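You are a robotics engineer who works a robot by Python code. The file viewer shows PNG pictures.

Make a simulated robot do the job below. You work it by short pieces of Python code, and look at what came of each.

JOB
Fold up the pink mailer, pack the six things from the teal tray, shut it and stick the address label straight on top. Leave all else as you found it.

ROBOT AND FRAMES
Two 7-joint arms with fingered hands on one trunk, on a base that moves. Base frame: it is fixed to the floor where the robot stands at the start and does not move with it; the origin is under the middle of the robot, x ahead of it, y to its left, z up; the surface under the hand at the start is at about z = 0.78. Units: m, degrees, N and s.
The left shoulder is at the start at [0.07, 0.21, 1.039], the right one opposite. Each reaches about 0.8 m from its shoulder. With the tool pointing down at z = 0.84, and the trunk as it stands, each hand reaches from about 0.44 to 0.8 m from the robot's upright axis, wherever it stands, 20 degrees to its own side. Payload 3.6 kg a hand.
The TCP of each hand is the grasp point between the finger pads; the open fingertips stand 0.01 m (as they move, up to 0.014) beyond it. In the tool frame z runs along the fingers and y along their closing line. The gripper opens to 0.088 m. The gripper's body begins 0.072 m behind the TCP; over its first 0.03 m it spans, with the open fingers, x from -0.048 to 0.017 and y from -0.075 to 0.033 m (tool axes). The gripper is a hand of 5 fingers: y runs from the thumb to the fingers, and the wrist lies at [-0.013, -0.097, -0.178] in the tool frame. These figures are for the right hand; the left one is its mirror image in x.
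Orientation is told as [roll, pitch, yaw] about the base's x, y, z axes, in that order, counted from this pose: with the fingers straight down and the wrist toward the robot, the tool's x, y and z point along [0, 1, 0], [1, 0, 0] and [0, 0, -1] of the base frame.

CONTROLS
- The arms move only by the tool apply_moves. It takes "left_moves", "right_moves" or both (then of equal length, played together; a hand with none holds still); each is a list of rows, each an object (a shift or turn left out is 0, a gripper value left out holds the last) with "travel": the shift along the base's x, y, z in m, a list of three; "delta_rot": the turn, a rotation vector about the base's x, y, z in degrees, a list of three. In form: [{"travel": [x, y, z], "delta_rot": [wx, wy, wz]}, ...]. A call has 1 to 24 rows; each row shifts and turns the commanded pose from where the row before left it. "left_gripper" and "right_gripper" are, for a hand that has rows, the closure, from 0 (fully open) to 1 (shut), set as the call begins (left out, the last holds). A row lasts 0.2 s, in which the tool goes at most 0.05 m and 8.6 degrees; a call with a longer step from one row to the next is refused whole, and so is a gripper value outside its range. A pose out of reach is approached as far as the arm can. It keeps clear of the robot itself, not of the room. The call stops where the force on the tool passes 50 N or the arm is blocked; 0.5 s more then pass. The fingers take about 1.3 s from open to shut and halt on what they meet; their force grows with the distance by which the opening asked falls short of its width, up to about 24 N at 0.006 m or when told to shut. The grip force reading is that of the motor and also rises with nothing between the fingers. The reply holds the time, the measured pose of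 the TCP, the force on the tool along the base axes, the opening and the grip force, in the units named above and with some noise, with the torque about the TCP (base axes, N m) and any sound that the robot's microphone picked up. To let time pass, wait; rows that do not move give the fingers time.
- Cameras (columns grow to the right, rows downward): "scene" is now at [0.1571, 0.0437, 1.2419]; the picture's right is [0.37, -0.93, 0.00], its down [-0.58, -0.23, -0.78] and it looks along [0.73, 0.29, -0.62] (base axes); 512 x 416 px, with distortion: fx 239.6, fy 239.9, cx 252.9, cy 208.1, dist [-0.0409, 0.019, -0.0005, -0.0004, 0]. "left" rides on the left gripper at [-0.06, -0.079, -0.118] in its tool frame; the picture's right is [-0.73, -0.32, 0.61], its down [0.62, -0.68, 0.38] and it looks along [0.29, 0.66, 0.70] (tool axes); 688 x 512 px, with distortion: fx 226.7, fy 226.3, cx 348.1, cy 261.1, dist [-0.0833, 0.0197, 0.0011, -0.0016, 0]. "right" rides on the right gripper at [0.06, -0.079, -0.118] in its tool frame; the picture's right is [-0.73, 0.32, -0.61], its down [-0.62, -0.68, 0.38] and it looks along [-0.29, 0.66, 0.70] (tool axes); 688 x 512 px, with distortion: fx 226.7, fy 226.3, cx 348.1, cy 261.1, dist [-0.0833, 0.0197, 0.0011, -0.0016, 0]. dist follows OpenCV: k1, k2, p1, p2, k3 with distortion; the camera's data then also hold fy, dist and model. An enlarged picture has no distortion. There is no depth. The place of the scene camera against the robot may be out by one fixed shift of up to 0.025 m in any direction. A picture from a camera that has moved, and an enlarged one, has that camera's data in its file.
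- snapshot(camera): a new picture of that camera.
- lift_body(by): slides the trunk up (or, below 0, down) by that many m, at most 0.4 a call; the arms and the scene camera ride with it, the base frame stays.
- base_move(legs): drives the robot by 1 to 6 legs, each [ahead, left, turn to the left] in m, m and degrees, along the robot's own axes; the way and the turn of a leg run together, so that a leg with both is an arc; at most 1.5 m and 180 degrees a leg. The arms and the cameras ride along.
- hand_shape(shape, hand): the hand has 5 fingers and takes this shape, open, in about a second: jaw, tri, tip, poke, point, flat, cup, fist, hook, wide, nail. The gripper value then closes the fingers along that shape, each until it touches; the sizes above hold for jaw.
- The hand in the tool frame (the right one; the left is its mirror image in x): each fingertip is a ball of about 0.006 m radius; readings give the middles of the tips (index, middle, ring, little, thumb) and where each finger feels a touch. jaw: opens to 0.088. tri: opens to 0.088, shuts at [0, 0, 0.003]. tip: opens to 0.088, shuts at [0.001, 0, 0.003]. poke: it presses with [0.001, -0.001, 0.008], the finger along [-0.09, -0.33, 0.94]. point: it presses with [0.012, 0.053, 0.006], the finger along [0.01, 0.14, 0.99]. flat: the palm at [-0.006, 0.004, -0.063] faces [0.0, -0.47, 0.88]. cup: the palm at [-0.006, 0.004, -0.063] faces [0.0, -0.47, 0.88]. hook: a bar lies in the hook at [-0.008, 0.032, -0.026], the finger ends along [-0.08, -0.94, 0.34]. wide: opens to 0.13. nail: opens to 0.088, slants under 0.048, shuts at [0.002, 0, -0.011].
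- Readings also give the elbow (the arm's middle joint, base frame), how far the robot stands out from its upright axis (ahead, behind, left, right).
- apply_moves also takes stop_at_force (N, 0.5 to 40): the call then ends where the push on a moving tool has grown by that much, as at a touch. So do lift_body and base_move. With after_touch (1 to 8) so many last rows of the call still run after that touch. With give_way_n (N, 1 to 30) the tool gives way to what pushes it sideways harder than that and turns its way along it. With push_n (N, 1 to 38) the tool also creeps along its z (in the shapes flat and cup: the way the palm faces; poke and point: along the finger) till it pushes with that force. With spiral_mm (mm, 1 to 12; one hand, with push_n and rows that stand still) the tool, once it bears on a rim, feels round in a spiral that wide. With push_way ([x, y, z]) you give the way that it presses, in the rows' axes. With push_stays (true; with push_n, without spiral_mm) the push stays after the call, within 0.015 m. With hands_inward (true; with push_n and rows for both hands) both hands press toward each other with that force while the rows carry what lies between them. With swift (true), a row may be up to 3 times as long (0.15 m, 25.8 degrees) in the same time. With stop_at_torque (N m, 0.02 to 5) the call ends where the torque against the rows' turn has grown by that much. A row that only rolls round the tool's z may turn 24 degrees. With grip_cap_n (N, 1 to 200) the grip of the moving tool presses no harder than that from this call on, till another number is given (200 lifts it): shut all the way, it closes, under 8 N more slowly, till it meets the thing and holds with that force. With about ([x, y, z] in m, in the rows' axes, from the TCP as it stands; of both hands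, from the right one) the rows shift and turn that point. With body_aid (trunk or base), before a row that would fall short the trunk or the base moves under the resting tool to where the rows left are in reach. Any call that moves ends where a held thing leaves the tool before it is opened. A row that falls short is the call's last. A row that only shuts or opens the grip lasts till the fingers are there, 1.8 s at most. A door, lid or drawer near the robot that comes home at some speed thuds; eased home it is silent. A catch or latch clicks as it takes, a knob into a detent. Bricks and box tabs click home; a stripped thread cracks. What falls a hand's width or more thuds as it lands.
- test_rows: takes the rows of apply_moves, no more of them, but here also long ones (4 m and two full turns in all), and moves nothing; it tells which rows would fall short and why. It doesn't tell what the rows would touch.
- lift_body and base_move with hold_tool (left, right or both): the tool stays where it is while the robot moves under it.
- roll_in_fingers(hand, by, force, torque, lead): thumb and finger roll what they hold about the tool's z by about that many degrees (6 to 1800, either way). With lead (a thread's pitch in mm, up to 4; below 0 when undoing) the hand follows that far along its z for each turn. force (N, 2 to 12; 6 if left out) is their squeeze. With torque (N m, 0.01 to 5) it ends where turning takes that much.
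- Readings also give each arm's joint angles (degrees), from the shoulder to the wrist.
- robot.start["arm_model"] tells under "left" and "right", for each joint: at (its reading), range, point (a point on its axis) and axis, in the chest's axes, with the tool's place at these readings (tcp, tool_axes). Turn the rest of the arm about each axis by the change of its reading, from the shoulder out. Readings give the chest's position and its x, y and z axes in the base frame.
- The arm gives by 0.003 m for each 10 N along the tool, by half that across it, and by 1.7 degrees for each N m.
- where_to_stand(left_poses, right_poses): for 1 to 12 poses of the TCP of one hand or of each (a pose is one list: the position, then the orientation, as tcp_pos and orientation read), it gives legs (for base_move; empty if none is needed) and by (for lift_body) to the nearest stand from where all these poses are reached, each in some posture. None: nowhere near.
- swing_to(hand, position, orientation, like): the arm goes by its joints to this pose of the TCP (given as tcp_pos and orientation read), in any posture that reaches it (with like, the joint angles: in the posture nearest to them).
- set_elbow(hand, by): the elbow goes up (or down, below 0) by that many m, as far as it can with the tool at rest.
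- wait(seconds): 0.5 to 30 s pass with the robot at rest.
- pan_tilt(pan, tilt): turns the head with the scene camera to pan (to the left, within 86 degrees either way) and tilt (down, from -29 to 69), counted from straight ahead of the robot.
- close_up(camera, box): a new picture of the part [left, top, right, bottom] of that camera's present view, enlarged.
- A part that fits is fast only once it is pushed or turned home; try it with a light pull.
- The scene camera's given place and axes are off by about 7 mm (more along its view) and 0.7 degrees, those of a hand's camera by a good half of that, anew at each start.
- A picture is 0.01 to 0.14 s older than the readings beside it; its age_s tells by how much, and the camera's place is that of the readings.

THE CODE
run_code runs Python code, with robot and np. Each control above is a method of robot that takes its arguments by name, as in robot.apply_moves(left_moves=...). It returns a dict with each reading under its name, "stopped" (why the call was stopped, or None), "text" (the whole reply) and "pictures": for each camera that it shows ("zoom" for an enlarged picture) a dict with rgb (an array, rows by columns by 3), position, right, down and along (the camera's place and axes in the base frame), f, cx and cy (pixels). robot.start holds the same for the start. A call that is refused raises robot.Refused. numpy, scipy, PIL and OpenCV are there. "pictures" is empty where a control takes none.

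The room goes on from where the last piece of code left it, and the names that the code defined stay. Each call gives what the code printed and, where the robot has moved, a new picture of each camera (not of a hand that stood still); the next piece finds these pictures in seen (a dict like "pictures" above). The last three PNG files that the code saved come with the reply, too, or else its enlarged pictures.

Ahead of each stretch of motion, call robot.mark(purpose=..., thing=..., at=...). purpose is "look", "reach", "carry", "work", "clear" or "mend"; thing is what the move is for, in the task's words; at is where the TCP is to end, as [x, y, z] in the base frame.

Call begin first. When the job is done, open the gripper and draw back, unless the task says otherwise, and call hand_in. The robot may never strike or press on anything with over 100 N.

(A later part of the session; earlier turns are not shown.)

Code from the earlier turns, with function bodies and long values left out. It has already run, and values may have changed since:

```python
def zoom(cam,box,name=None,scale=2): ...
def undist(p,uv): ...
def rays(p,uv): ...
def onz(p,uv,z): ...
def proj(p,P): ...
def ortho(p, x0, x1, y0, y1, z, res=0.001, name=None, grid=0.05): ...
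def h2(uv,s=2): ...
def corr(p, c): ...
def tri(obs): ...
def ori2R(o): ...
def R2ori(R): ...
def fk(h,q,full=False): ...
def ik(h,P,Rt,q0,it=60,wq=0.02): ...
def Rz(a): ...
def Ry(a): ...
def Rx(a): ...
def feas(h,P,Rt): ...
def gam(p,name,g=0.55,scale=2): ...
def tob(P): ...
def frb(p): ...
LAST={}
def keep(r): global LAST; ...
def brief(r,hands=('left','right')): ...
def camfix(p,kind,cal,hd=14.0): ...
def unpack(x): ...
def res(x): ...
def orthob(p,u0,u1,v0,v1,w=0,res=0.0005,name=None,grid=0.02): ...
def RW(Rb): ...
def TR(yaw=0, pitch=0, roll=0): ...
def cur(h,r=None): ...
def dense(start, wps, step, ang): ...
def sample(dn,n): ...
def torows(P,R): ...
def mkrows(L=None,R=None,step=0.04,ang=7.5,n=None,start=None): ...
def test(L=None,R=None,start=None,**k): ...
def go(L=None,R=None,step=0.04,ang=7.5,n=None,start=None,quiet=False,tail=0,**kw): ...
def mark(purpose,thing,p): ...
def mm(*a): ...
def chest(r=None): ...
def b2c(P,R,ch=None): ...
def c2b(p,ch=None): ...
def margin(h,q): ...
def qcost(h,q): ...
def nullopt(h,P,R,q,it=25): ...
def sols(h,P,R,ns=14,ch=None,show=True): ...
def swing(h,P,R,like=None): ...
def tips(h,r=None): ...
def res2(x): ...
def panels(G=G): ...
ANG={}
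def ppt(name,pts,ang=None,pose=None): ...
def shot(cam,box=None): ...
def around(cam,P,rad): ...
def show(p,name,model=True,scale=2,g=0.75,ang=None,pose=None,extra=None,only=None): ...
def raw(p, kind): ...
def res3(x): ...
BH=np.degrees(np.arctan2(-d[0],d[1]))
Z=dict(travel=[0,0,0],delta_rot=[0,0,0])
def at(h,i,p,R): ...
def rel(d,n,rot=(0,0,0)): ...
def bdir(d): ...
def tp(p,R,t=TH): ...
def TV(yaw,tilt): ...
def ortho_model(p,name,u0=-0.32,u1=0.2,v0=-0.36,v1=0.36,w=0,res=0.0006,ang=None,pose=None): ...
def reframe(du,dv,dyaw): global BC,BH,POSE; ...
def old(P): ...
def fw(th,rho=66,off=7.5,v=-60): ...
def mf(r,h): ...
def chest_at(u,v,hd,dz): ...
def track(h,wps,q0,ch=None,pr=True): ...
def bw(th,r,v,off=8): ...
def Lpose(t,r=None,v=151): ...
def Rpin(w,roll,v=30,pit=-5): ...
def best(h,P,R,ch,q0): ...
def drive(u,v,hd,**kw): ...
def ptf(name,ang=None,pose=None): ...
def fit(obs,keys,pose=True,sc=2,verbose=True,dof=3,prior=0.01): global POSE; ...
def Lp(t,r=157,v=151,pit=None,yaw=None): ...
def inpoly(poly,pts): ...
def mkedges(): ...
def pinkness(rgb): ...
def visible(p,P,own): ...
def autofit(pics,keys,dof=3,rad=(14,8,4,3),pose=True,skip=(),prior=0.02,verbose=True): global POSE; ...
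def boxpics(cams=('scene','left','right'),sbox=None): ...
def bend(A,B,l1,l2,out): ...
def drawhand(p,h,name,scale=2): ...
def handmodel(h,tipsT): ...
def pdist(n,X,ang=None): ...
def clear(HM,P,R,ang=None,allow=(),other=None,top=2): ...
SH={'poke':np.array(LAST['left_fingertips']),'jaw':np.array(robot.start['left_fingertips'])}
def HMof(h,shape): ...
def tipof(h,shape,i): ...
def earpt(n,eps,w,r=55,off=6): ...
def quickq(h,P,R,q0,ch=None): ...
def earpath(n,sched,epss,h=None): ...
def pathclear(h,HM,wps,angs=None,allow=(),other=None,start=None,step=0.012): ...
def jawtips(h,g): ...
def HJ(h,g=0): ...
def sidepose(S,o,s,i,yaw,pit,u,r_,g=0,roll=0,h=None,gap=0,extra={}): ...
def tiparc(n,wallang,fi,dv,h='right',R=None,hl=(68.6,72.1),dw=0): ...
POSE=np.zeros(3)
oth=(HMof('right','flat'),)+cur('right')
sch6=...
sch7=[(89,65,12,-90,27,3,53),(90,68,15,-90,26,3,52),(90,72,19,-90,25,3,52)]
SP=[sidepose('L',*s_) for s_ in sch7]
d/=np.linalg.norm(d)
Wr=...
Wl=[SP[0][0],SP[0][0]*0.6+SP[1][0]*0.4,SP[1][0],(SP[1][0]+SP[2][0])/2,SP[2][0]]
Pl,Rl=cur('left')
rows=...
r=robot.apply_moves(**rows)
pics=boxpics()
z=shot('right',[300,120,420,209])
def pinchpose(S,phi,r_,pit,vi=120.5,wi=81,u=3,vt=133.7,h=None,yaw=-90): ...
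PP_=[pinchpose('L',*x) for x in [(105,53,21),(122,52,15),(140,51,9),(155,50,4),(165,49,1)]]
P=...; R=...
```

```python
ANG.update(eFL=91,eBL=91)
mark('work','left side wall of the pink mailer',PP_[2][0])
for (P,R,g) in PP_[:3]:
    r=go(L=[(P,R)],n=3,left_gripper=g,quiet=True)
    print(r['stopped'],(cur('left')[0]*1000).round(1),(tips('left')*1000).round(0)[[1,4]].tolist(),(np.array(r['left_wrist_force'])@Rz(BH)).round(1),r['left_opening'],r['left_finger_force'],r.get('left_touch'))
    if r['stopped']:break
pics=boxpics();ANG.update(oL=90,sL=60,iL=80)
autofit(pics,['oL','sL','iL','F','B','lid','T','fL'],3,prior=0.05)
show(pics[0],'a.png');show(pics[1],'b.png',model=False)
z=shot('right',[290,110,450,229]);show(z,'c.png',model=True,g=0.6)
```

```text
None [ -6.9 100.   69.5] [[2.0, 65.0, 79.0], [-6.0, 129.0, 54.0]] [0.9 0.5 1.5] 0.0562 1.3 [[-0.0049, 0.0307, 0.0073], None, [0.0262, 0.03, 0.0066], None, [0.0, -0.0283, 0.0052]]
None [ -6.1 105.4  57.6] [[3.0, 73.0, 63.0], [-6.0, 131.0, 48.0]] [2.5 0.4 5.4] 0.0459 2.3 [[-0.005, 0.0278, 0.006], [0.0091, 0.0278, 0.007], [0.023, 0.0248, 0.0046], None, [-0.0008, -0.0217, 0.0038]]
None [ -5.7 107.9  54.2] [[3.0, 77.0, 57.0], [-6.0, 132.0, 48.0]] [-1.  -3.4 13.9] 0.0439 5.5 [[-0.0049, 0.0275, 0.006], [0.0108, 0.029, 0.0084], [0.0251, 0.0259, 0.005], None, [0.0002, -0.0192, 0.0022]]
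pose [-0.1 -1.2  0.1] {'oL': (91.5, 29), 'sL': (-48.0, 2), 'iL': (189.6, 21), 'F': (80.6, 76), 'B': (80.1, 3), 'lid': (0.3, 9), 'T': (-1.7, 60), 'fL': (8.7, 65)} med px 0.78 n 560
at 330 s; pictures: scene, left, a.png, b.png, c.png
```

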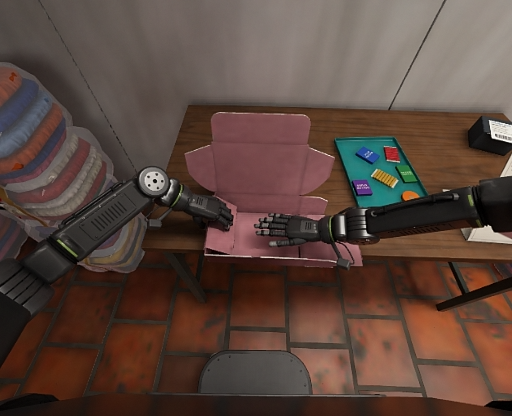

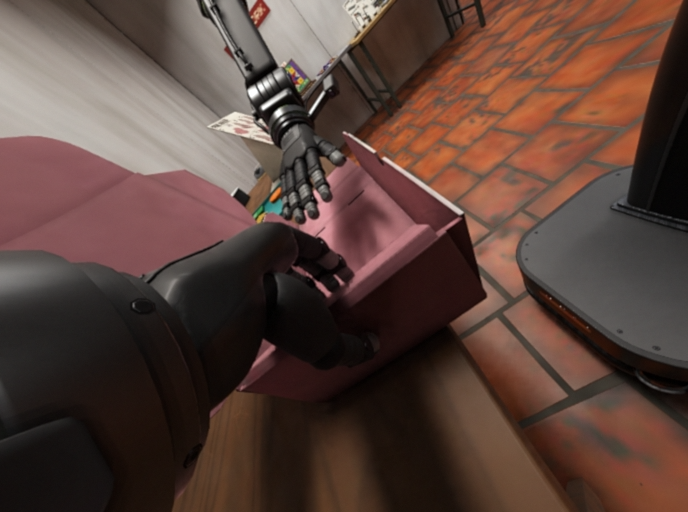

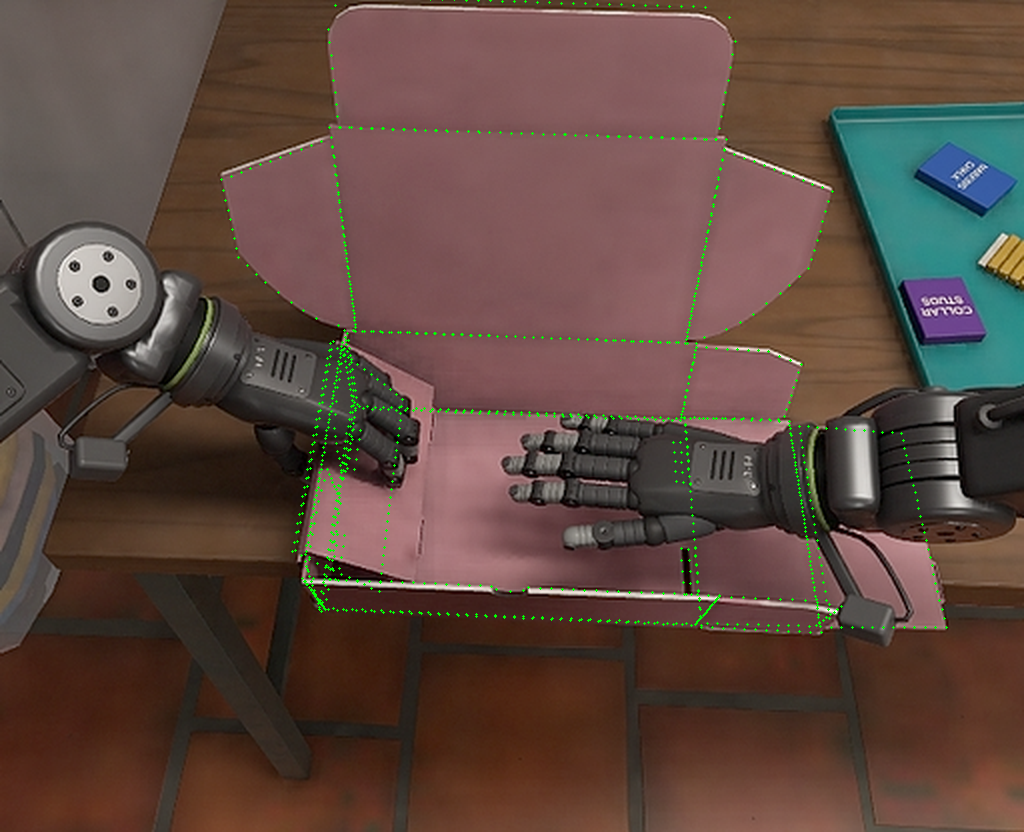

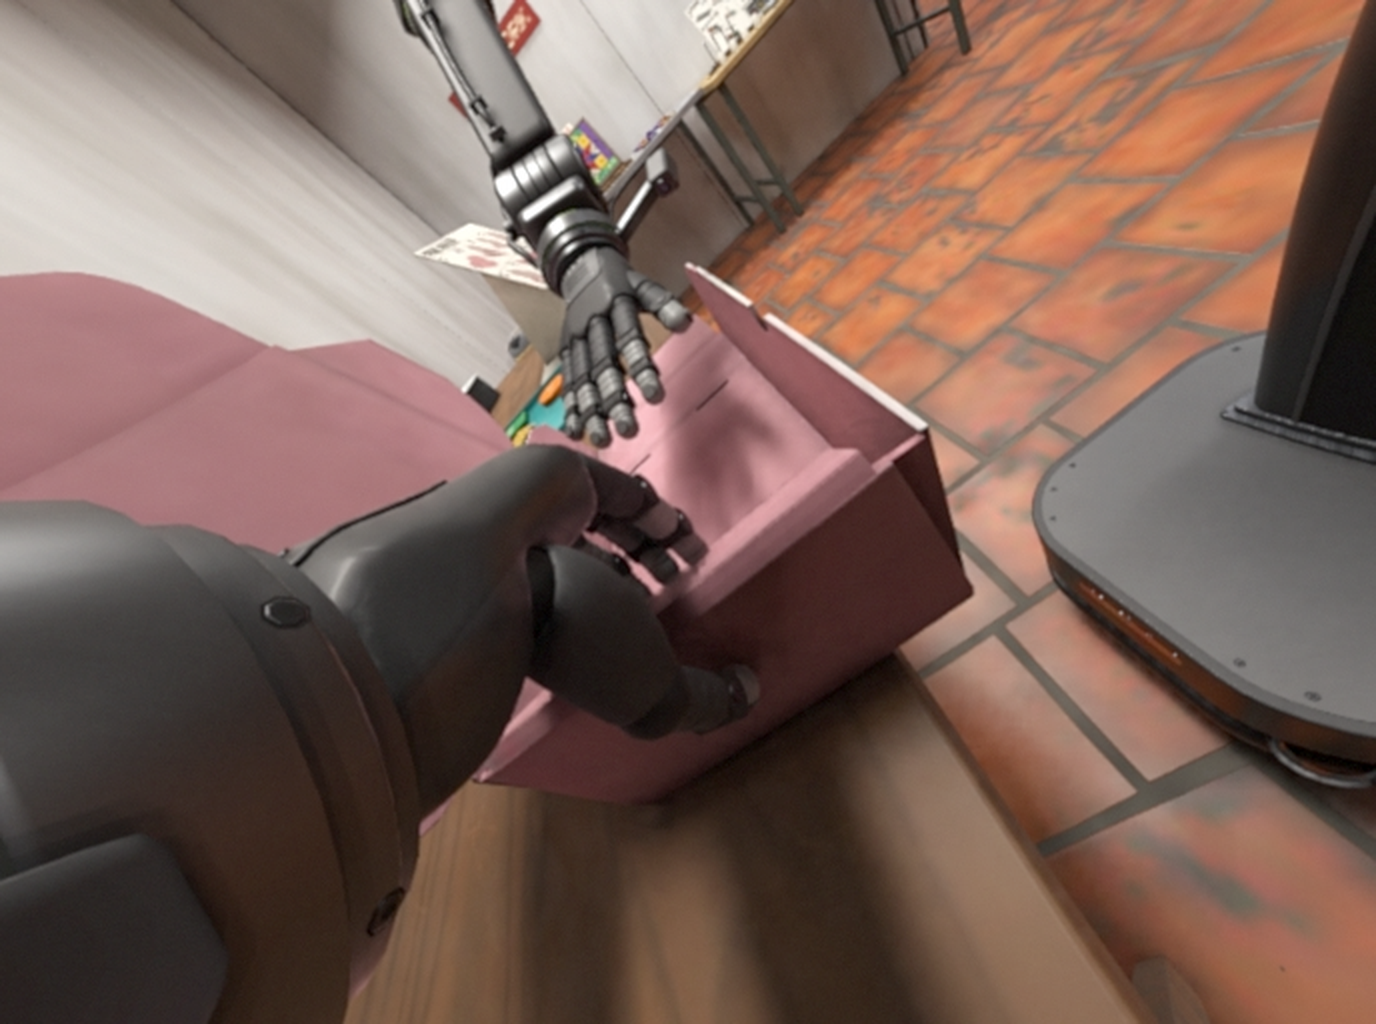

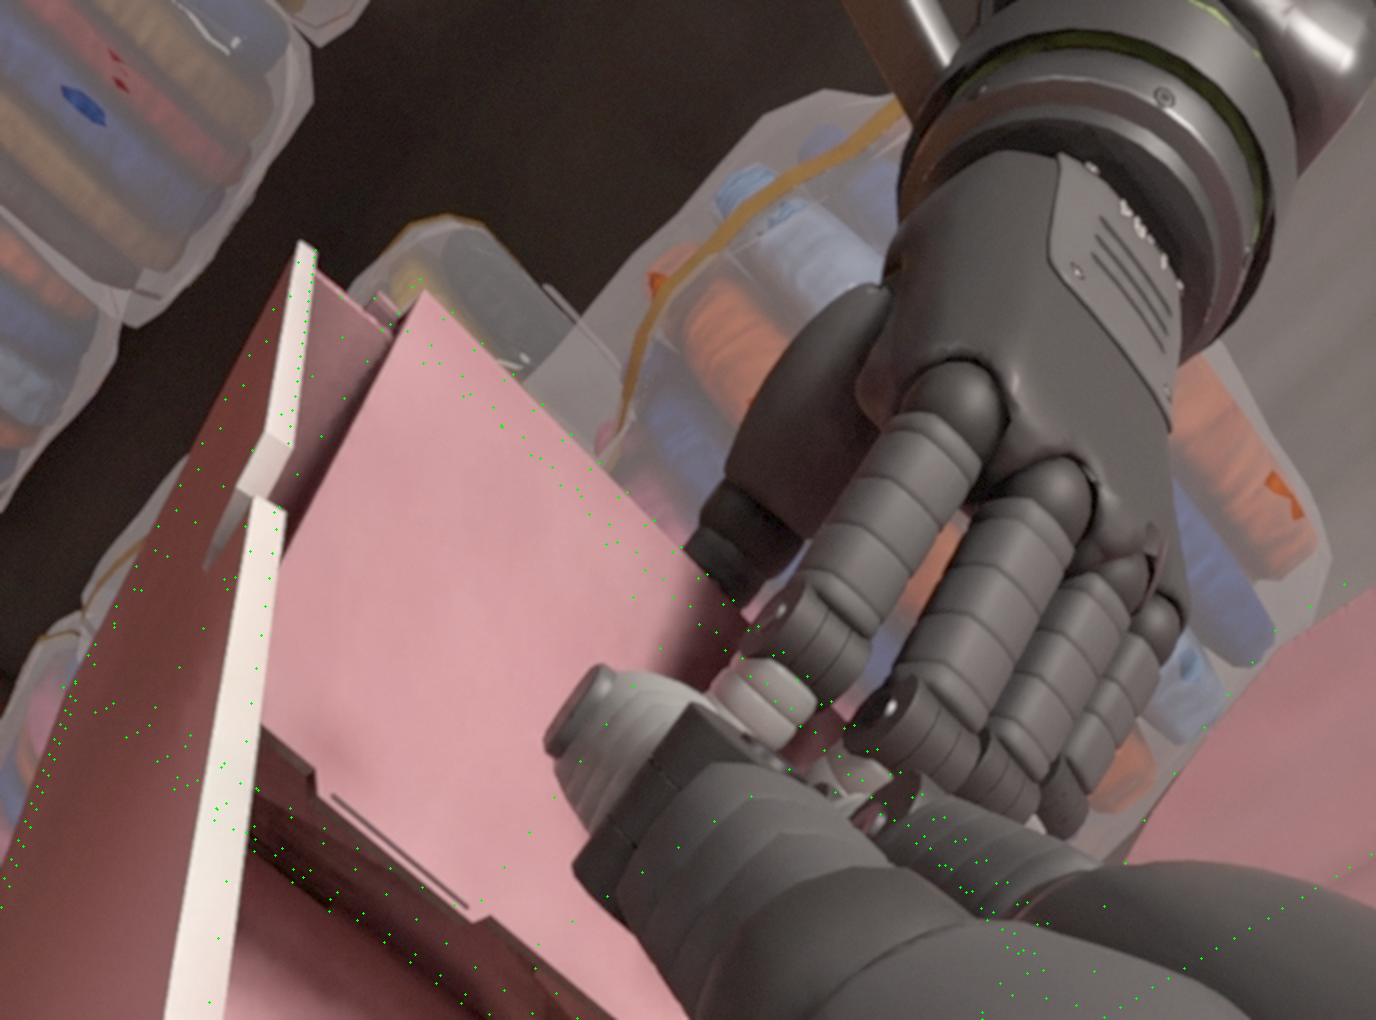

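```python
pz=z
ANG.update(oL=91,sL=50,iL=78)
z1=shot('left',[395,190,485,257]);show(z1,'a.png',model=False)
z2=shot('scene',[195,225,255,274]);show(z2,'b.png',model=False)
z3=shot('scene',[200,180,260,229]);show(z3,'c.png',model=False)
r=keep(robot.wait(seconds=0.5));brief(r,['left'])
```

```text
t 330.8 stopped: None base [-0.2095, 0.4237, 18.6]
  left uvw [ -5.7 108.   54.2] ori [0.3, -9.5, -74.0] F [-1.4 -2.6 14. ] open 0.0439 grip 4.5 q [33.7, 38.1, -48.4, 88.0, 91.4, -65.3, -68.2]
    left_mean force : [-0.51, -3.06, 13.76]
    left_touch : [[-0.0051, 0.0275, 0.0063], [0.01, 0.0291, 0.0079], [0.0242, 0.0261, 0.0053], None, [0.0004, -0.0189, 0.0032]]
    right_mean force : [-0.02, -0.14, 0.05]
at 331 s; pictures: scene, a.png, b.png, c.png
```

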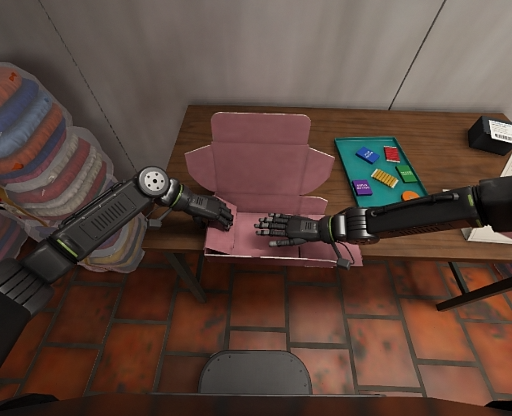

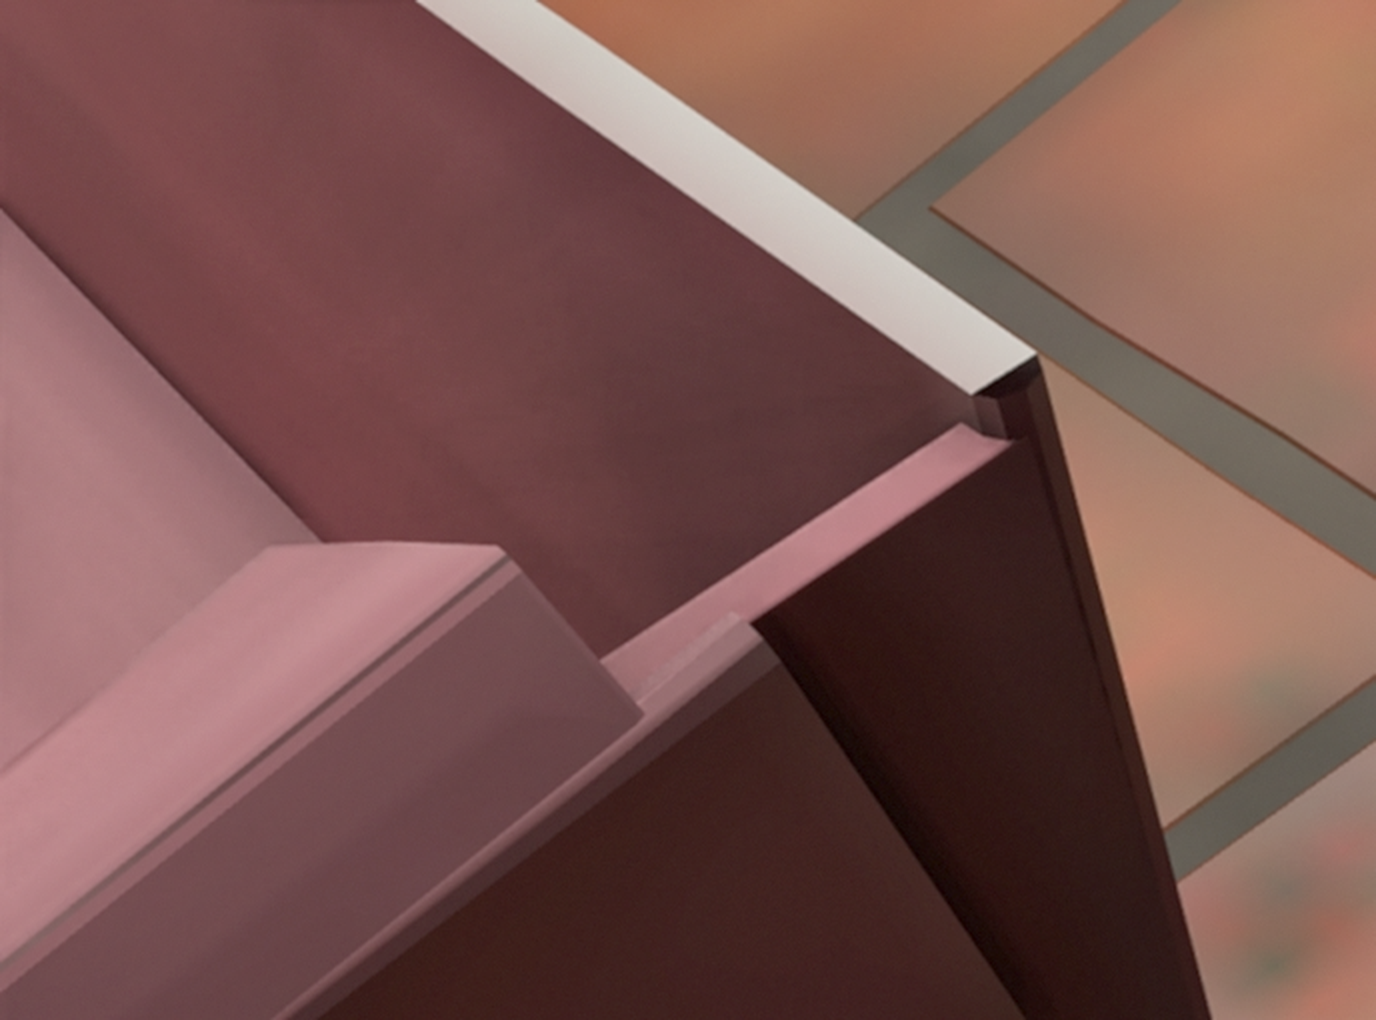

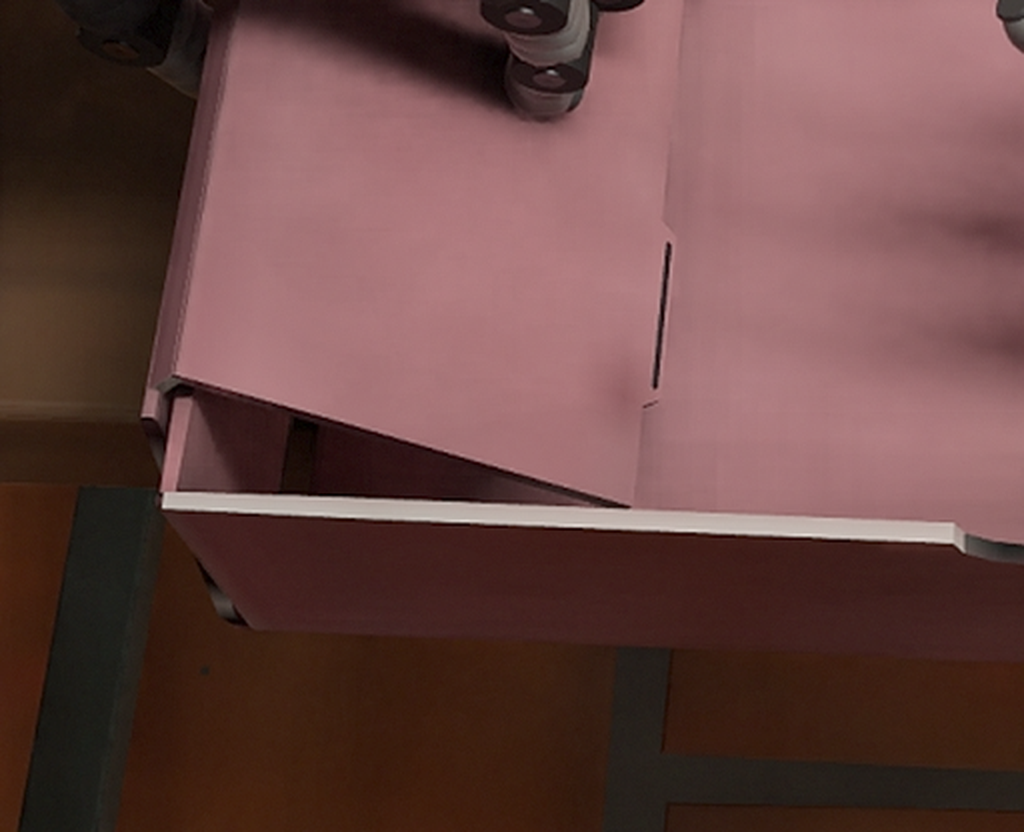

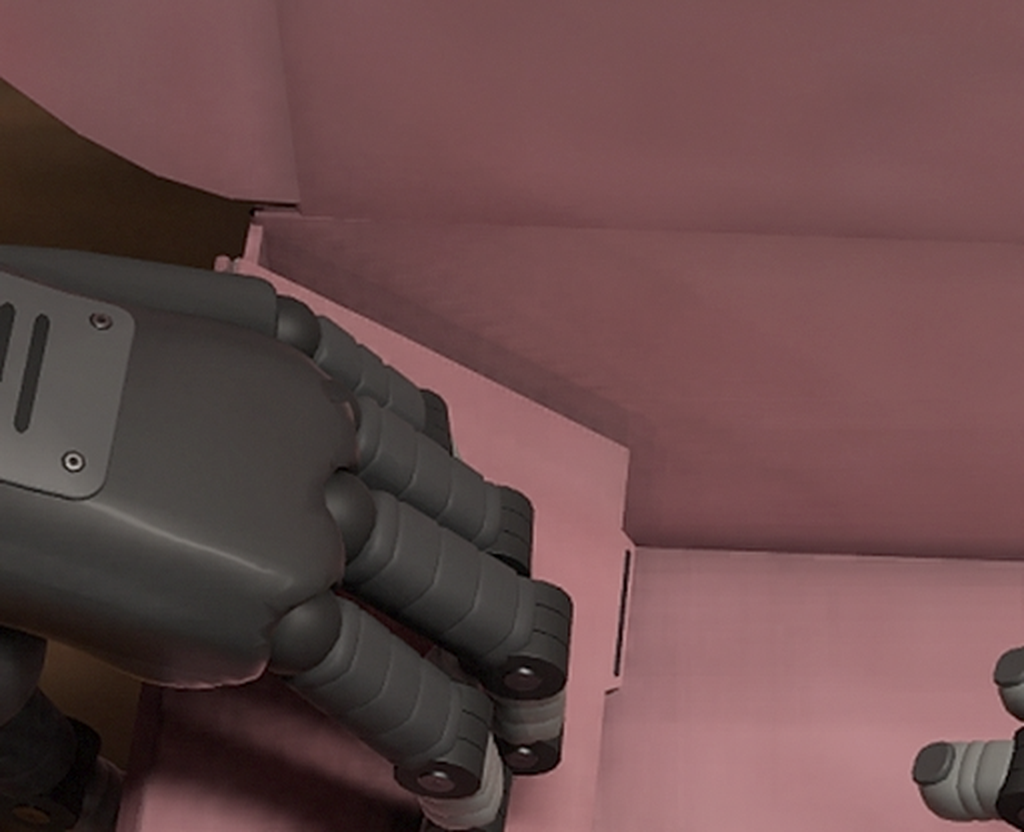

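```python
POSE=np.zeros(3);ANG.update(oL=91,sL=38,iL=90,F=80.6,B=80.1)
SH['flat']=np.array([[9.9,80,-18.7],[-9.1,89.5,-16.8],[-27.4,82.1,-19.7],[-47.4,63.7,-31],[34,47.1,-39.7]])/1000*[-1,1,1];HF=HMof('right','flat')
tt=tipof('right','flat',4);othL=(handmodel('left',LAST['left_fingertips']),)+cur('left')
print((tips('right')*1000).round(0))
for roll in (-25,25):
  for pit in (8,18):
    R=TR(85,pit,roll)
    for ut,Fa in ((-106,80.6),(-88.5,90)):
        P=mm(ut,-45,66)-R@tt
        print(roll,pit,Fa,((P+SH['flat']*[-1,1,1]@R.T)*1000).round(0)[[0,1,3]].tolist(),clear(HF,P,R,dict(ANG,F=Fa),allow=[('t4','F')],other=othL,top=3),quickq('right',P,R,np.array(LAST['right_joint angles'])).round(0))
```

```text
[[-33.  -3.  81.]
 [-13.   2.  80.]
 [  3. -10.  82.]
 [ 19. -34.  85.]
 [-64. -37.  87.]]
-25 8 80.6 [[-72.0, -14.0, 62.0], [-54.0, -7.0, 69.0], [-28.0, -39.0, 95.0]] [(-1, 'f4', 'F'), (13, 'thenar', 'eFR'), (56, 't0', 'base')] [ 31.  53. -74. 117.  33. -27. -18.]
-25 8 90 [[-55.0, -14.0, 62.0], [-36.0, -7.0, 69.0], [-10.0, -39.0, 95.0]] [(-6, 'f4', 'F'), (11, 'thenar', 'eFR'), (56, 't0', 'base')] [ 36.  52. -76. 114.  37. -26. -19.]
-25 18 80.6 [[-72.0, -14.0, 68.0], [-54.0, -8.0, 77.0], [-28.0, -44.0, 96.0]] [(-6, 'thenar', 'F'), (3, 'thenar', 'eFR'), (62, 't0', 'base')] [ 24.  53. -68. 112.  47. -14. -33.]
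-25 18 90 [[-55.0, -14.0, 68.0], [-36.0, -8.0, 77.0], [-11.0, -44.0, 96.0]] [(-11, 'thenar', 'F'), (0, 'thenar', 'eFR'), (60, 'f4', 'base')] [ 30.  52. -73. 109.  51. -13. -34.]
25 8 80.6 [[-90.0, -10.0, 42.0], [-73.0, -0.0, 33.0], [-34.0, -29.0, 26.0]] [(-8, 'f4', 'F'), (8, 'thenar', 'eFR'), (20, 't3', 'base')] [  78.   33. -132.   87.  -14.   34.   92.]
25 8 90 [[-72.0, -10.0, 42.0], [-55.0, -0.0, 33.0], [-17.0, -29.0, 26.0]] [(-9, 'f4', 'F'), (12, 'thenar', 'eFR'), (20, 't3', 'base')] [  78.   32. -131.   82.  -13.   37.   92.]
25 18 80.6 [[-90.0, -6.0, 48.0], [-72.0, 5.0, 42.0], [-34.0, -22.0, 31.0]] [(-9, 'f4', 'F'), (6, 'thenar', 'eFR'), (25, 't3', 'base')] [  73.   33. -130.   81.   -1.   40.   75.]
25 18 90 [[-72.0, -6.0, 48.0], [-55.0, 5.0, 42.0], [-16.0, -22.0, 31.0]] [(-9, 'f4', 'F'), (12, 'thenar', 'eFR'), (25, 't3', 'base')] [  72.   32. -129.   77.   -1.   43.   76.]
at 331 s; pictures: none, as the robot has not moved
```

```python
R=TR(55,14)
def touchpose(HM,R,t,p,n,dirv,a):
    for d in np.arange(60,-30,-0.5):
        P=np.array(p)-np.array(dirv)*d/1000-R@t
        if (pdist(n,P*1000+HM[0]@R.T,a)-HM[1]).min()<=0: return P
tl_=tipof('right','flat',2)
Pa=touchpose(HF,R,tl_,mm(-90,10,62),'F',(1,0,0),dict(ANG,F=80.6));Pb=touchpose(HF,R,tl_,mm(-90,10,62),'F',(1,0,0),dict(ANG,F=89.5))
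P,R0=cur('right')
W=[(P+mm(-25,2,22),TR(73,19)),(P+mm(-85,10,24),TR(62,16)),(Pa+mm(-14,0,16),R),(Pa+mm(-7,0,0),R)]
print(Pa*1000,Pb*1000,pathclear('right',HF,W,other=othL),clear(HF,Pb,R,dict(ANG,F=89.5),top=3))
test(R=W+[(Pb,R)])
mark('work','front wall of the pink mailer',Pb)
r=go(R=W,step=0.035,ang=7,quiet=True)
r=go(R=[(Pb,R)],n=4,tail=2);print(mf(r,'left'),r['left_opening'],r['left_finger_force'],(cur('left')[0]*1000).round(1))
pics=boxpics();ANG.update(F=88)
autofit(pics,['F','B','lid','T'],3,prior=0.05,skip=('sL','iL'))
show(pics[0],'a.png');z1=shot('left',[395,190,485,257]);show(z1,'b.png',model=False)
```

```text
[-170.40301285  -35.63474023   23.02338656] [-158.90301285  -35.63474023   23.02338656] [((7, 't1', 'F'), (np.float64(-149.0), np.float64(-51.0), np.float64(49.0))), ((7, 't2', 'F'), (np.float64(-170.0), np.float64(-42.0), np.float64(43.0))), ((7, 't2', 'F'), (np.float64(-159.0), np.float64(-46.0), np.float64(46.0)))] [(0, 't3', 'F'), (45, 't1', 'iL'), (57, 't2', 'base')]
every row is in reach
right fingertips at the last pose, as now bent (base frame): [[0.106, 0.566, 0.841], [0.127, 0.568, 0.839], [0.143, 0.554, 0.841], [0.154, 0.529, 0.848], [0.072, 0.537, 0.852]]
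t 334.5 stopped: None base [-0.2095, 0.4237, 18.6]
  right uvw [-157.2  -32.7   23.4] ori [0.1, -14.1, 71.6] F [-4.3 -0.3 -0.9] open 0.0806 grip 0.1 q [15.2, 46.4, -71.8, 125.5, 2.7, -38.4, 33.1]
    left_mean force : [2.89, -0.29, 9.6]
    left_touch : [[-0.0043, 0.0263, 0.0049], [0.0095, 0.0272, 0.0072], [0.0228, 0.0235, 0.0031], None, [-0.0005, -0.0212, 0.0033]]
    right_mean force : [-3.06, -1.55, -0.44]
    right_touch : [None, None, [-0.0302, 0.0892, -0.0201], [-0.0496, 0.0669, -0.0288], None]
    right joints allow a turn about the tool's z of : [90.0, -60.0]
[ 2.69 -1.09  9.6 ] 0.0436 4.9 [ -5.8 107.8  50.9]
pose [8.9 2.2 3.9] {'F': (79.7, 72), 'B': (80.1, 4), 'lid': (0.9, 8), 'T': (-4.8, 61)} med px 0.64 n 538
at 334 s; pictures: scene, right, a.png, b.png
```

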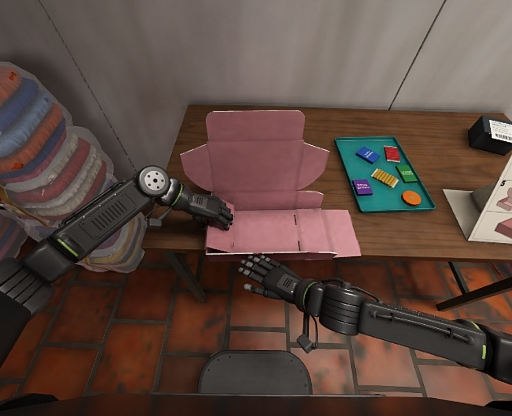

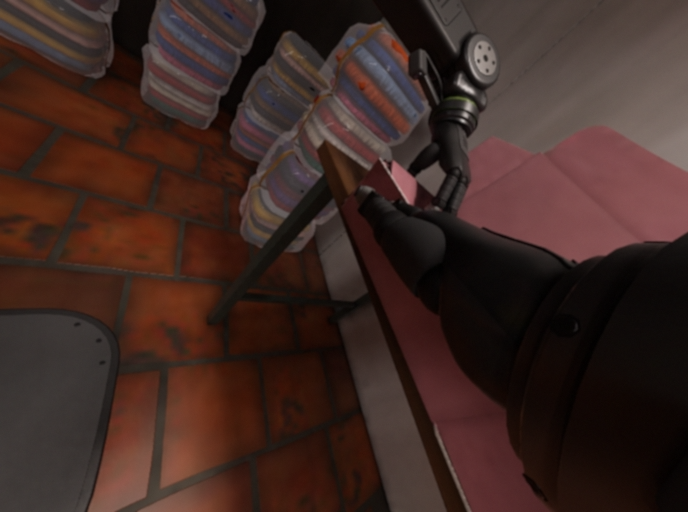

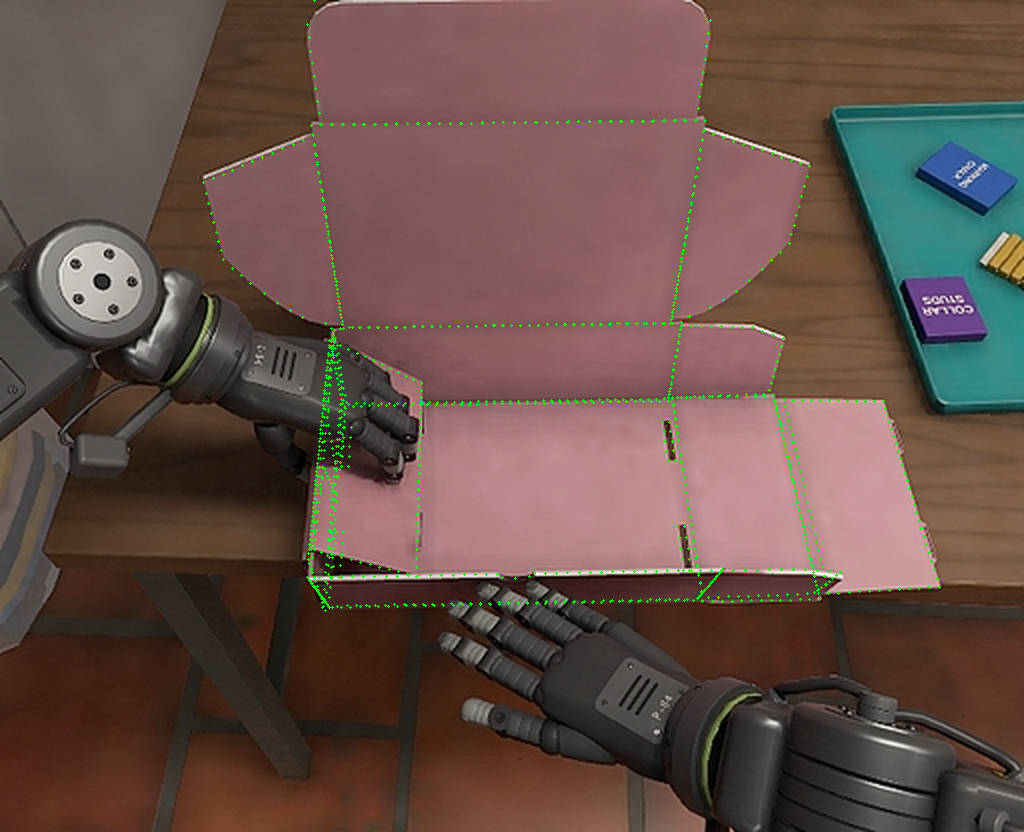

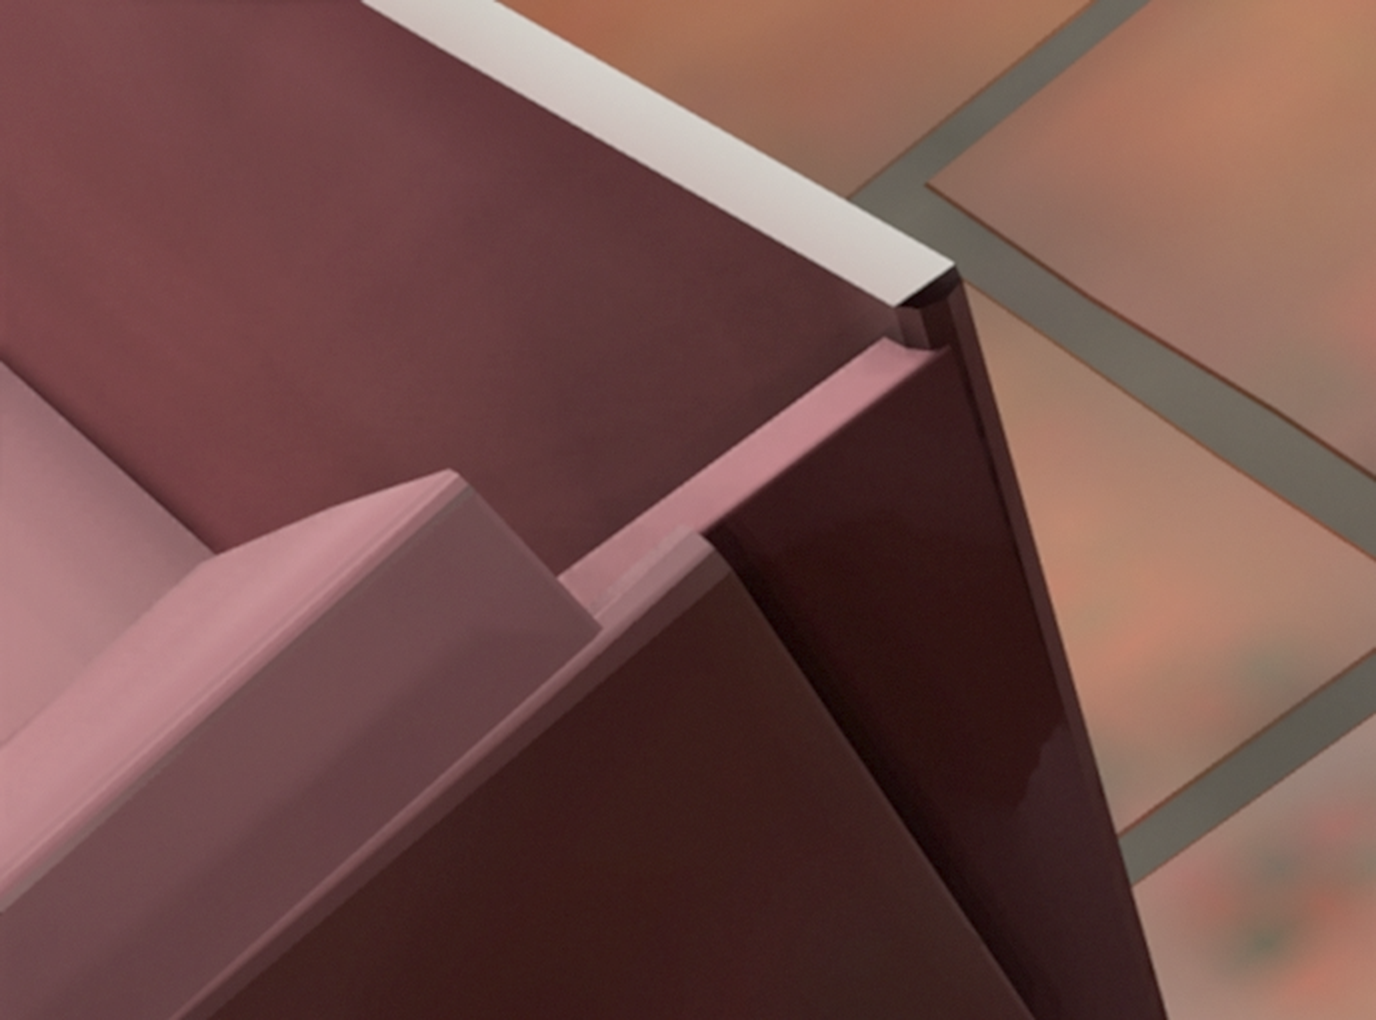

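```python
reframe(*POSE[:3]);ANG.update(F=80,B=80,T=-2)
print((tips('left')*1000).round(1),(cur('left')[0]*1000).round(1))
Pl,Rl,g=pinchpose('L',112,38,6,vi=121.5,wi=81.5,u=2,vt=133.5)
R=TR(55,14)
Pa=touchpose(HF,R,tl_,mm(-90,85,63),'F',(1,0,0),dict(ANG,F=80));Pb=touchpose(HF,R,tl_,mm(-90,85,63),'F',(1,0,0),dict(ANG,F=90))
P,R0=cur('right')
othL=(HJ('left',g),Pl,Rl)
W=[(P+mm(-8,10,0),R0),(Pa+mm(-6,0,0),R)]
print(Pl*1000,g,Pa*1000,Pb*1000,clear(HF,Pb,R,dict(ANG,F=90),top=3,other=othL))
test(R=W+[(Pb,R)])
mark('mend','left side wall of the pink mailer',Pl)
r=go(L=[(Pl,Rl)],R=W,n=5,left_gripper=g,tail=1);print((tips('left')*1000).round(1))
mark('work','front wall of the pink mailer',Pb)
r=go(R=[(Pb+mm(1,0,0),R)],n=4,tail=2);print(mf(r,'left'),r['left_opening'],r['left_finger_force'],(cur('left')[0]*1000).round(1))
pics=boxpics();ANG.update(F=88,sL=45,iL=67)
autofit(pics,['F','B','lid','T','oL'],3,prior=0.05,skip=('sL','iL'))
show(pics[0],'a.png');show(pics[1],'b.png',model=False)
```

```text
[[-14.   77.1  52.4]
 [ -0.6  75.3  53.3]
 [ 13.2  78.9  54.9]
 [ 26.8  78.8  66. ]
 [ -6.  131.   43.9]] [ -7.5 106.4  50.9]
[ -6.95753927 108.93581786  78.01502481] 0.575392742608554 [-170.90301285   39.36525977   24.02338656] [-158.40301285   39.36525977   24.02338656] [(0, 't3', 'F'), (10, 't2', 'iL'), (23, 't1', 'eFL')]
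every row is in reach
right fingertips at the last pose, as now bent (base frame): [[0.09, 0.635, 0.846], [0.11, 0.638, 0.843], [0.127, 0.626, 0.846], [0.138, 0.6, 0.848], [0.057, 0.605, 0.856]]
t 336.4 stopped: None base [-0.2095, 0.4237, 18.6]
  left uvw [ -7.5 109.9  74.2] ori [-0.1, -5.7, -69.7] F [ 0.6 -0.7  1.2] open 0.0306 grip 1.7 q [36.1, 41.0, -50.3, 94.3, 87.0, -64.2, -57.1]
  right uvw [-174.4   40.8   25.4] ori [0.2, -13.7, 74.7] F [0.3 0.8 0.6] open 0.0806 grip 0.2 q [18.1, 35.2, -75.8, 122.1, 2.5, -45.1, 30.9]
    left_touch : [[-0.0075, 0.0197, 0.0087], None, None, None, [0.0, -0.016, 0.002]]
    left joints allow a turn about the tool's z of : [130.0, -90.0]
    right joints allow a turn about the tool's z of : [90.0, -60.0]
[[-12.2  88.4  72. ]
 [  1.2  85.8  73.3]
 [ 15.4  85.2  76.9]
 [ 28.   91.3  86.6]
 [ -7.3 130.2  68.9]]
t 337.9 stopped: None base [-0.2095, 0.4237, 18.6]
  right uvw [-157.7   38.1   23. ] ori [-0.3, -14.1, 75.4] F [-0.8  0.5  0.1] open 0.0806 grip 0.1 q [20.5, 35.2, -75.7, 119.8, 5.3, -43.1, 29.6]
    left_mean force : [-0.16, -0.12, 1.95]
    left_touch : [[-0.0071, 0.0202, 0.0086], None, None, None, [0.0, -0.0156, 0.0026]]
    right_mean force : [-0.53, -0.38, 0.1]
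    right_touch : [None, None, None, [-0.0499, 0.0683, -0.0291], None]
    right joints allow a turn about the tool's z of : [90.0, -60.0]
[-0.19 -0.06  1.95] 0.0316 0.7 [ -7.7 109.7  74.3]
pose [-0.3 -3.1  1. ] {'F': (89.6, 62), 'B': (79.0, 3), 'lid': (0.9, 10), 'T': (-1.9, 50), 'oL': (88.2, 29)} med px 0.63 n 494
at 338 s; pictures: scene, right, left, a.png, b.png
```

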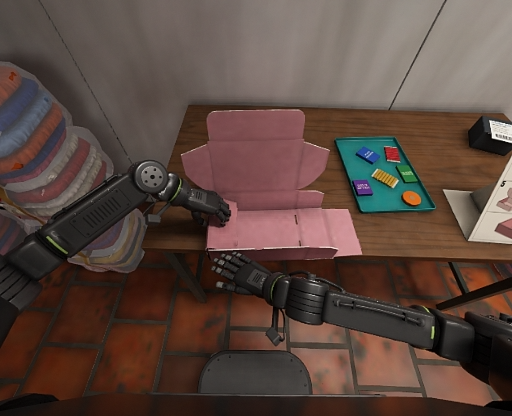

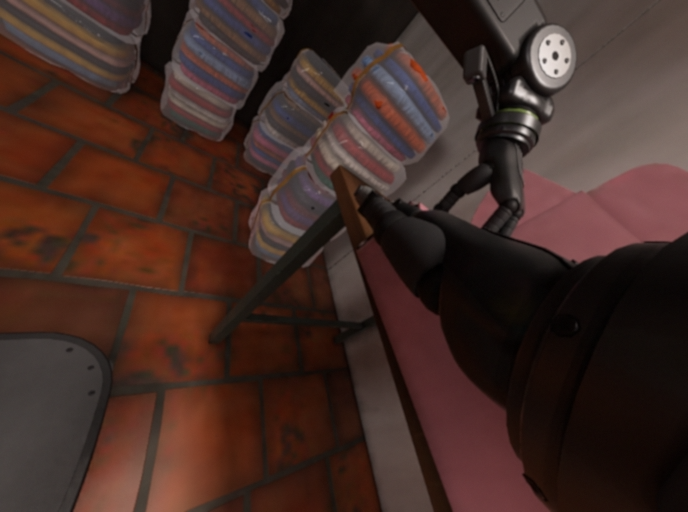

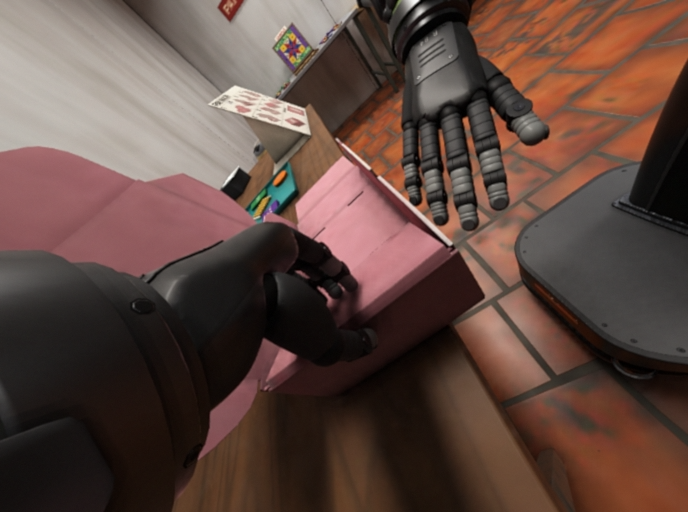

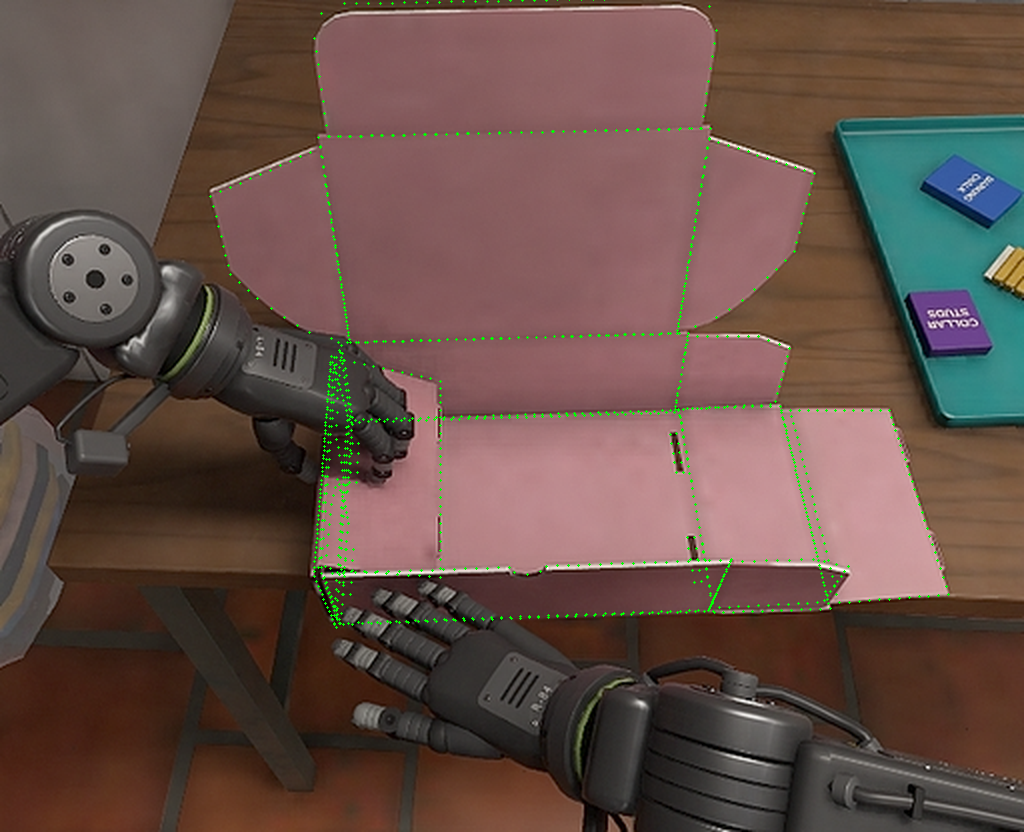

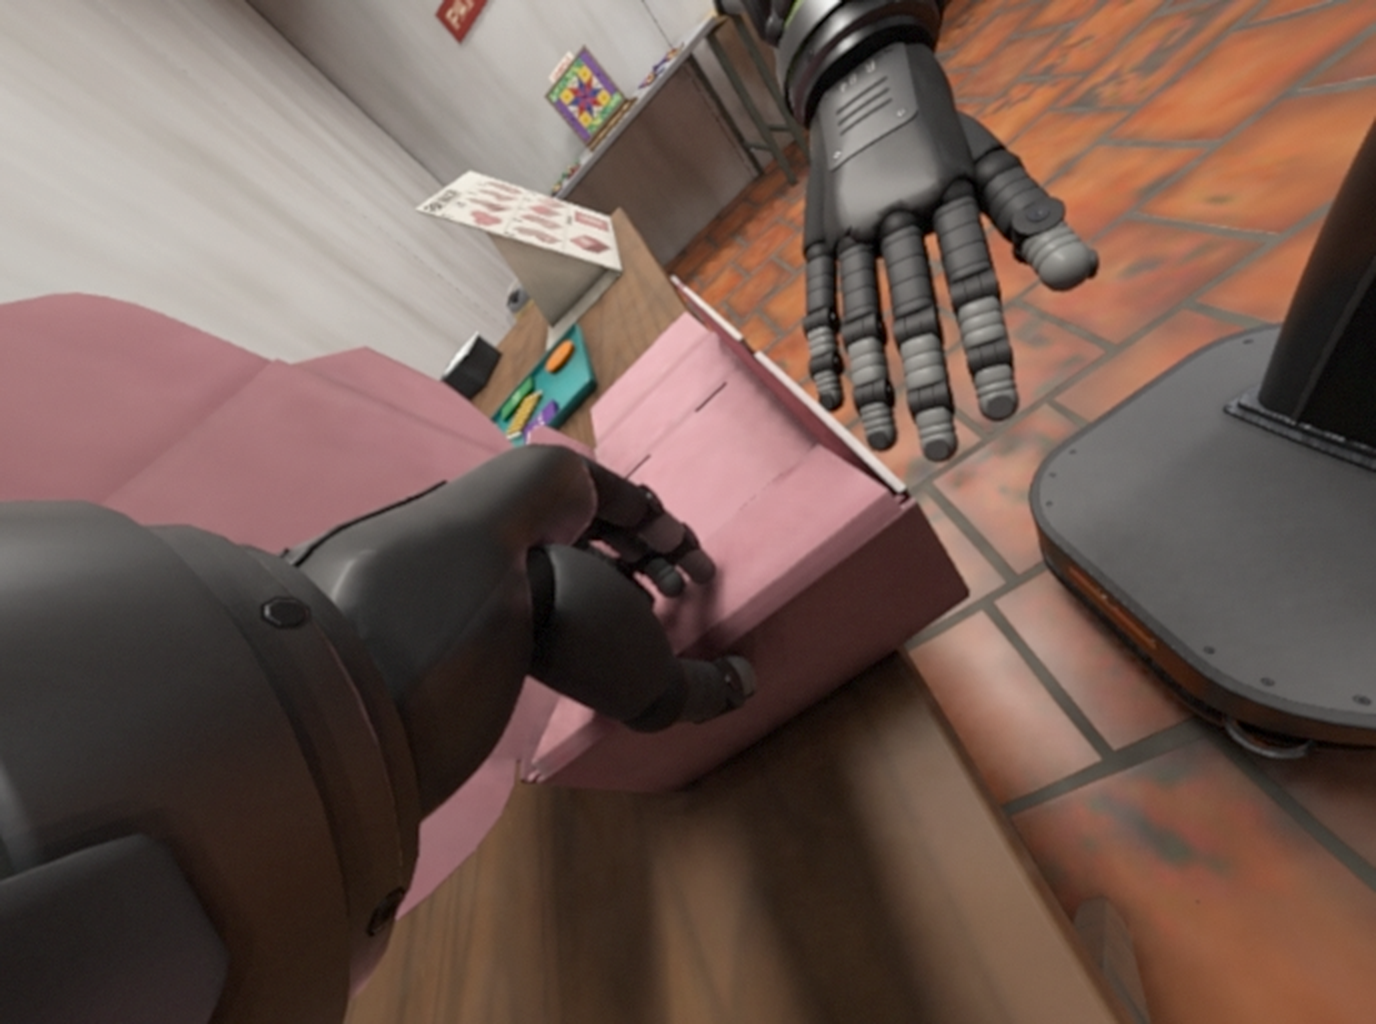

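```python
reframe(*POSE[:3])
print((tips('left')*1000).round(1))
def lstep(thumb,pit,g=None,n=3,h='left',yaw=-90,tail=2,**kw):
    sg=1 if h=='left' else -1
    R=TR(sg*yaw,pit);t=np.array(LAST[h+'_fingertips'][4])
    if g is not None: t=t+np.array([0,0.0439*(g-GS[h]),0]);kw[h+'_gripper']=g;GS[h]=g
    P=mm(*thumb)-R@t
    r=go(**{'L' if h=='left' else 'R':[(P,R)]},n=n,tail=tail,quiet=True,**kw)
    print(r['stopped'],'tcp',(cur(h)[0]*1000).round(1),'tips',(tips(h)*1000).round(1)[[0,1,4]].tolist(),'F',mf(r,h) if h+'_mean force' in r else None,'open',r[h+'_opening'],'grip',r[h+'_finger_force'],{k:r[k] for k in r if 'sound' in k or 'heard' in k})
    return r
GS={'left':0.575}
mark('work','left side wall of the pink mailer',mm(-5,108,70))
r=lstep((-5,128.5,68),-3)
print(mf(r,'right'))
pics=boxpics();ANG.update(sL=45,iL=80,oL=91)
autofit(pics,['F','B','lid','T','oL'],3,prior=0.05,skip=('sL','iL'))
z1=shot('left',[400,180,490,247]);show(z1,'b.png',model=False)
```

```text
[[-10.5  91.6  72.1]
 [  3.3  86.6  74.4]
 [ 17.   87.8  77. ]
 [ 29.7  93.7  86.7]
 [ -5.3 134.5  69.8]]
None tcp [ -4.9 107.4  71.4] tips [[-9.6, 88.0, 67.8], [4.4, 81.6, 67.6], [-5.3, 131.9, 69.9]] F [-0.99  1.53  4.9 ] open 0.0325 grip 0.2 {}
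[-1.01 -0.14 -0.48]
pose [ 1.8  0.8 -0.4] {'F': (88.5, 68), 'B': (80.2, 2), 'lid': (0.5, 10), 'T': (-0.9, 40), 'oL': (92.2, 34)} med px 0.7 n 487
at 339 s; pictures: scene, left, b.png
```

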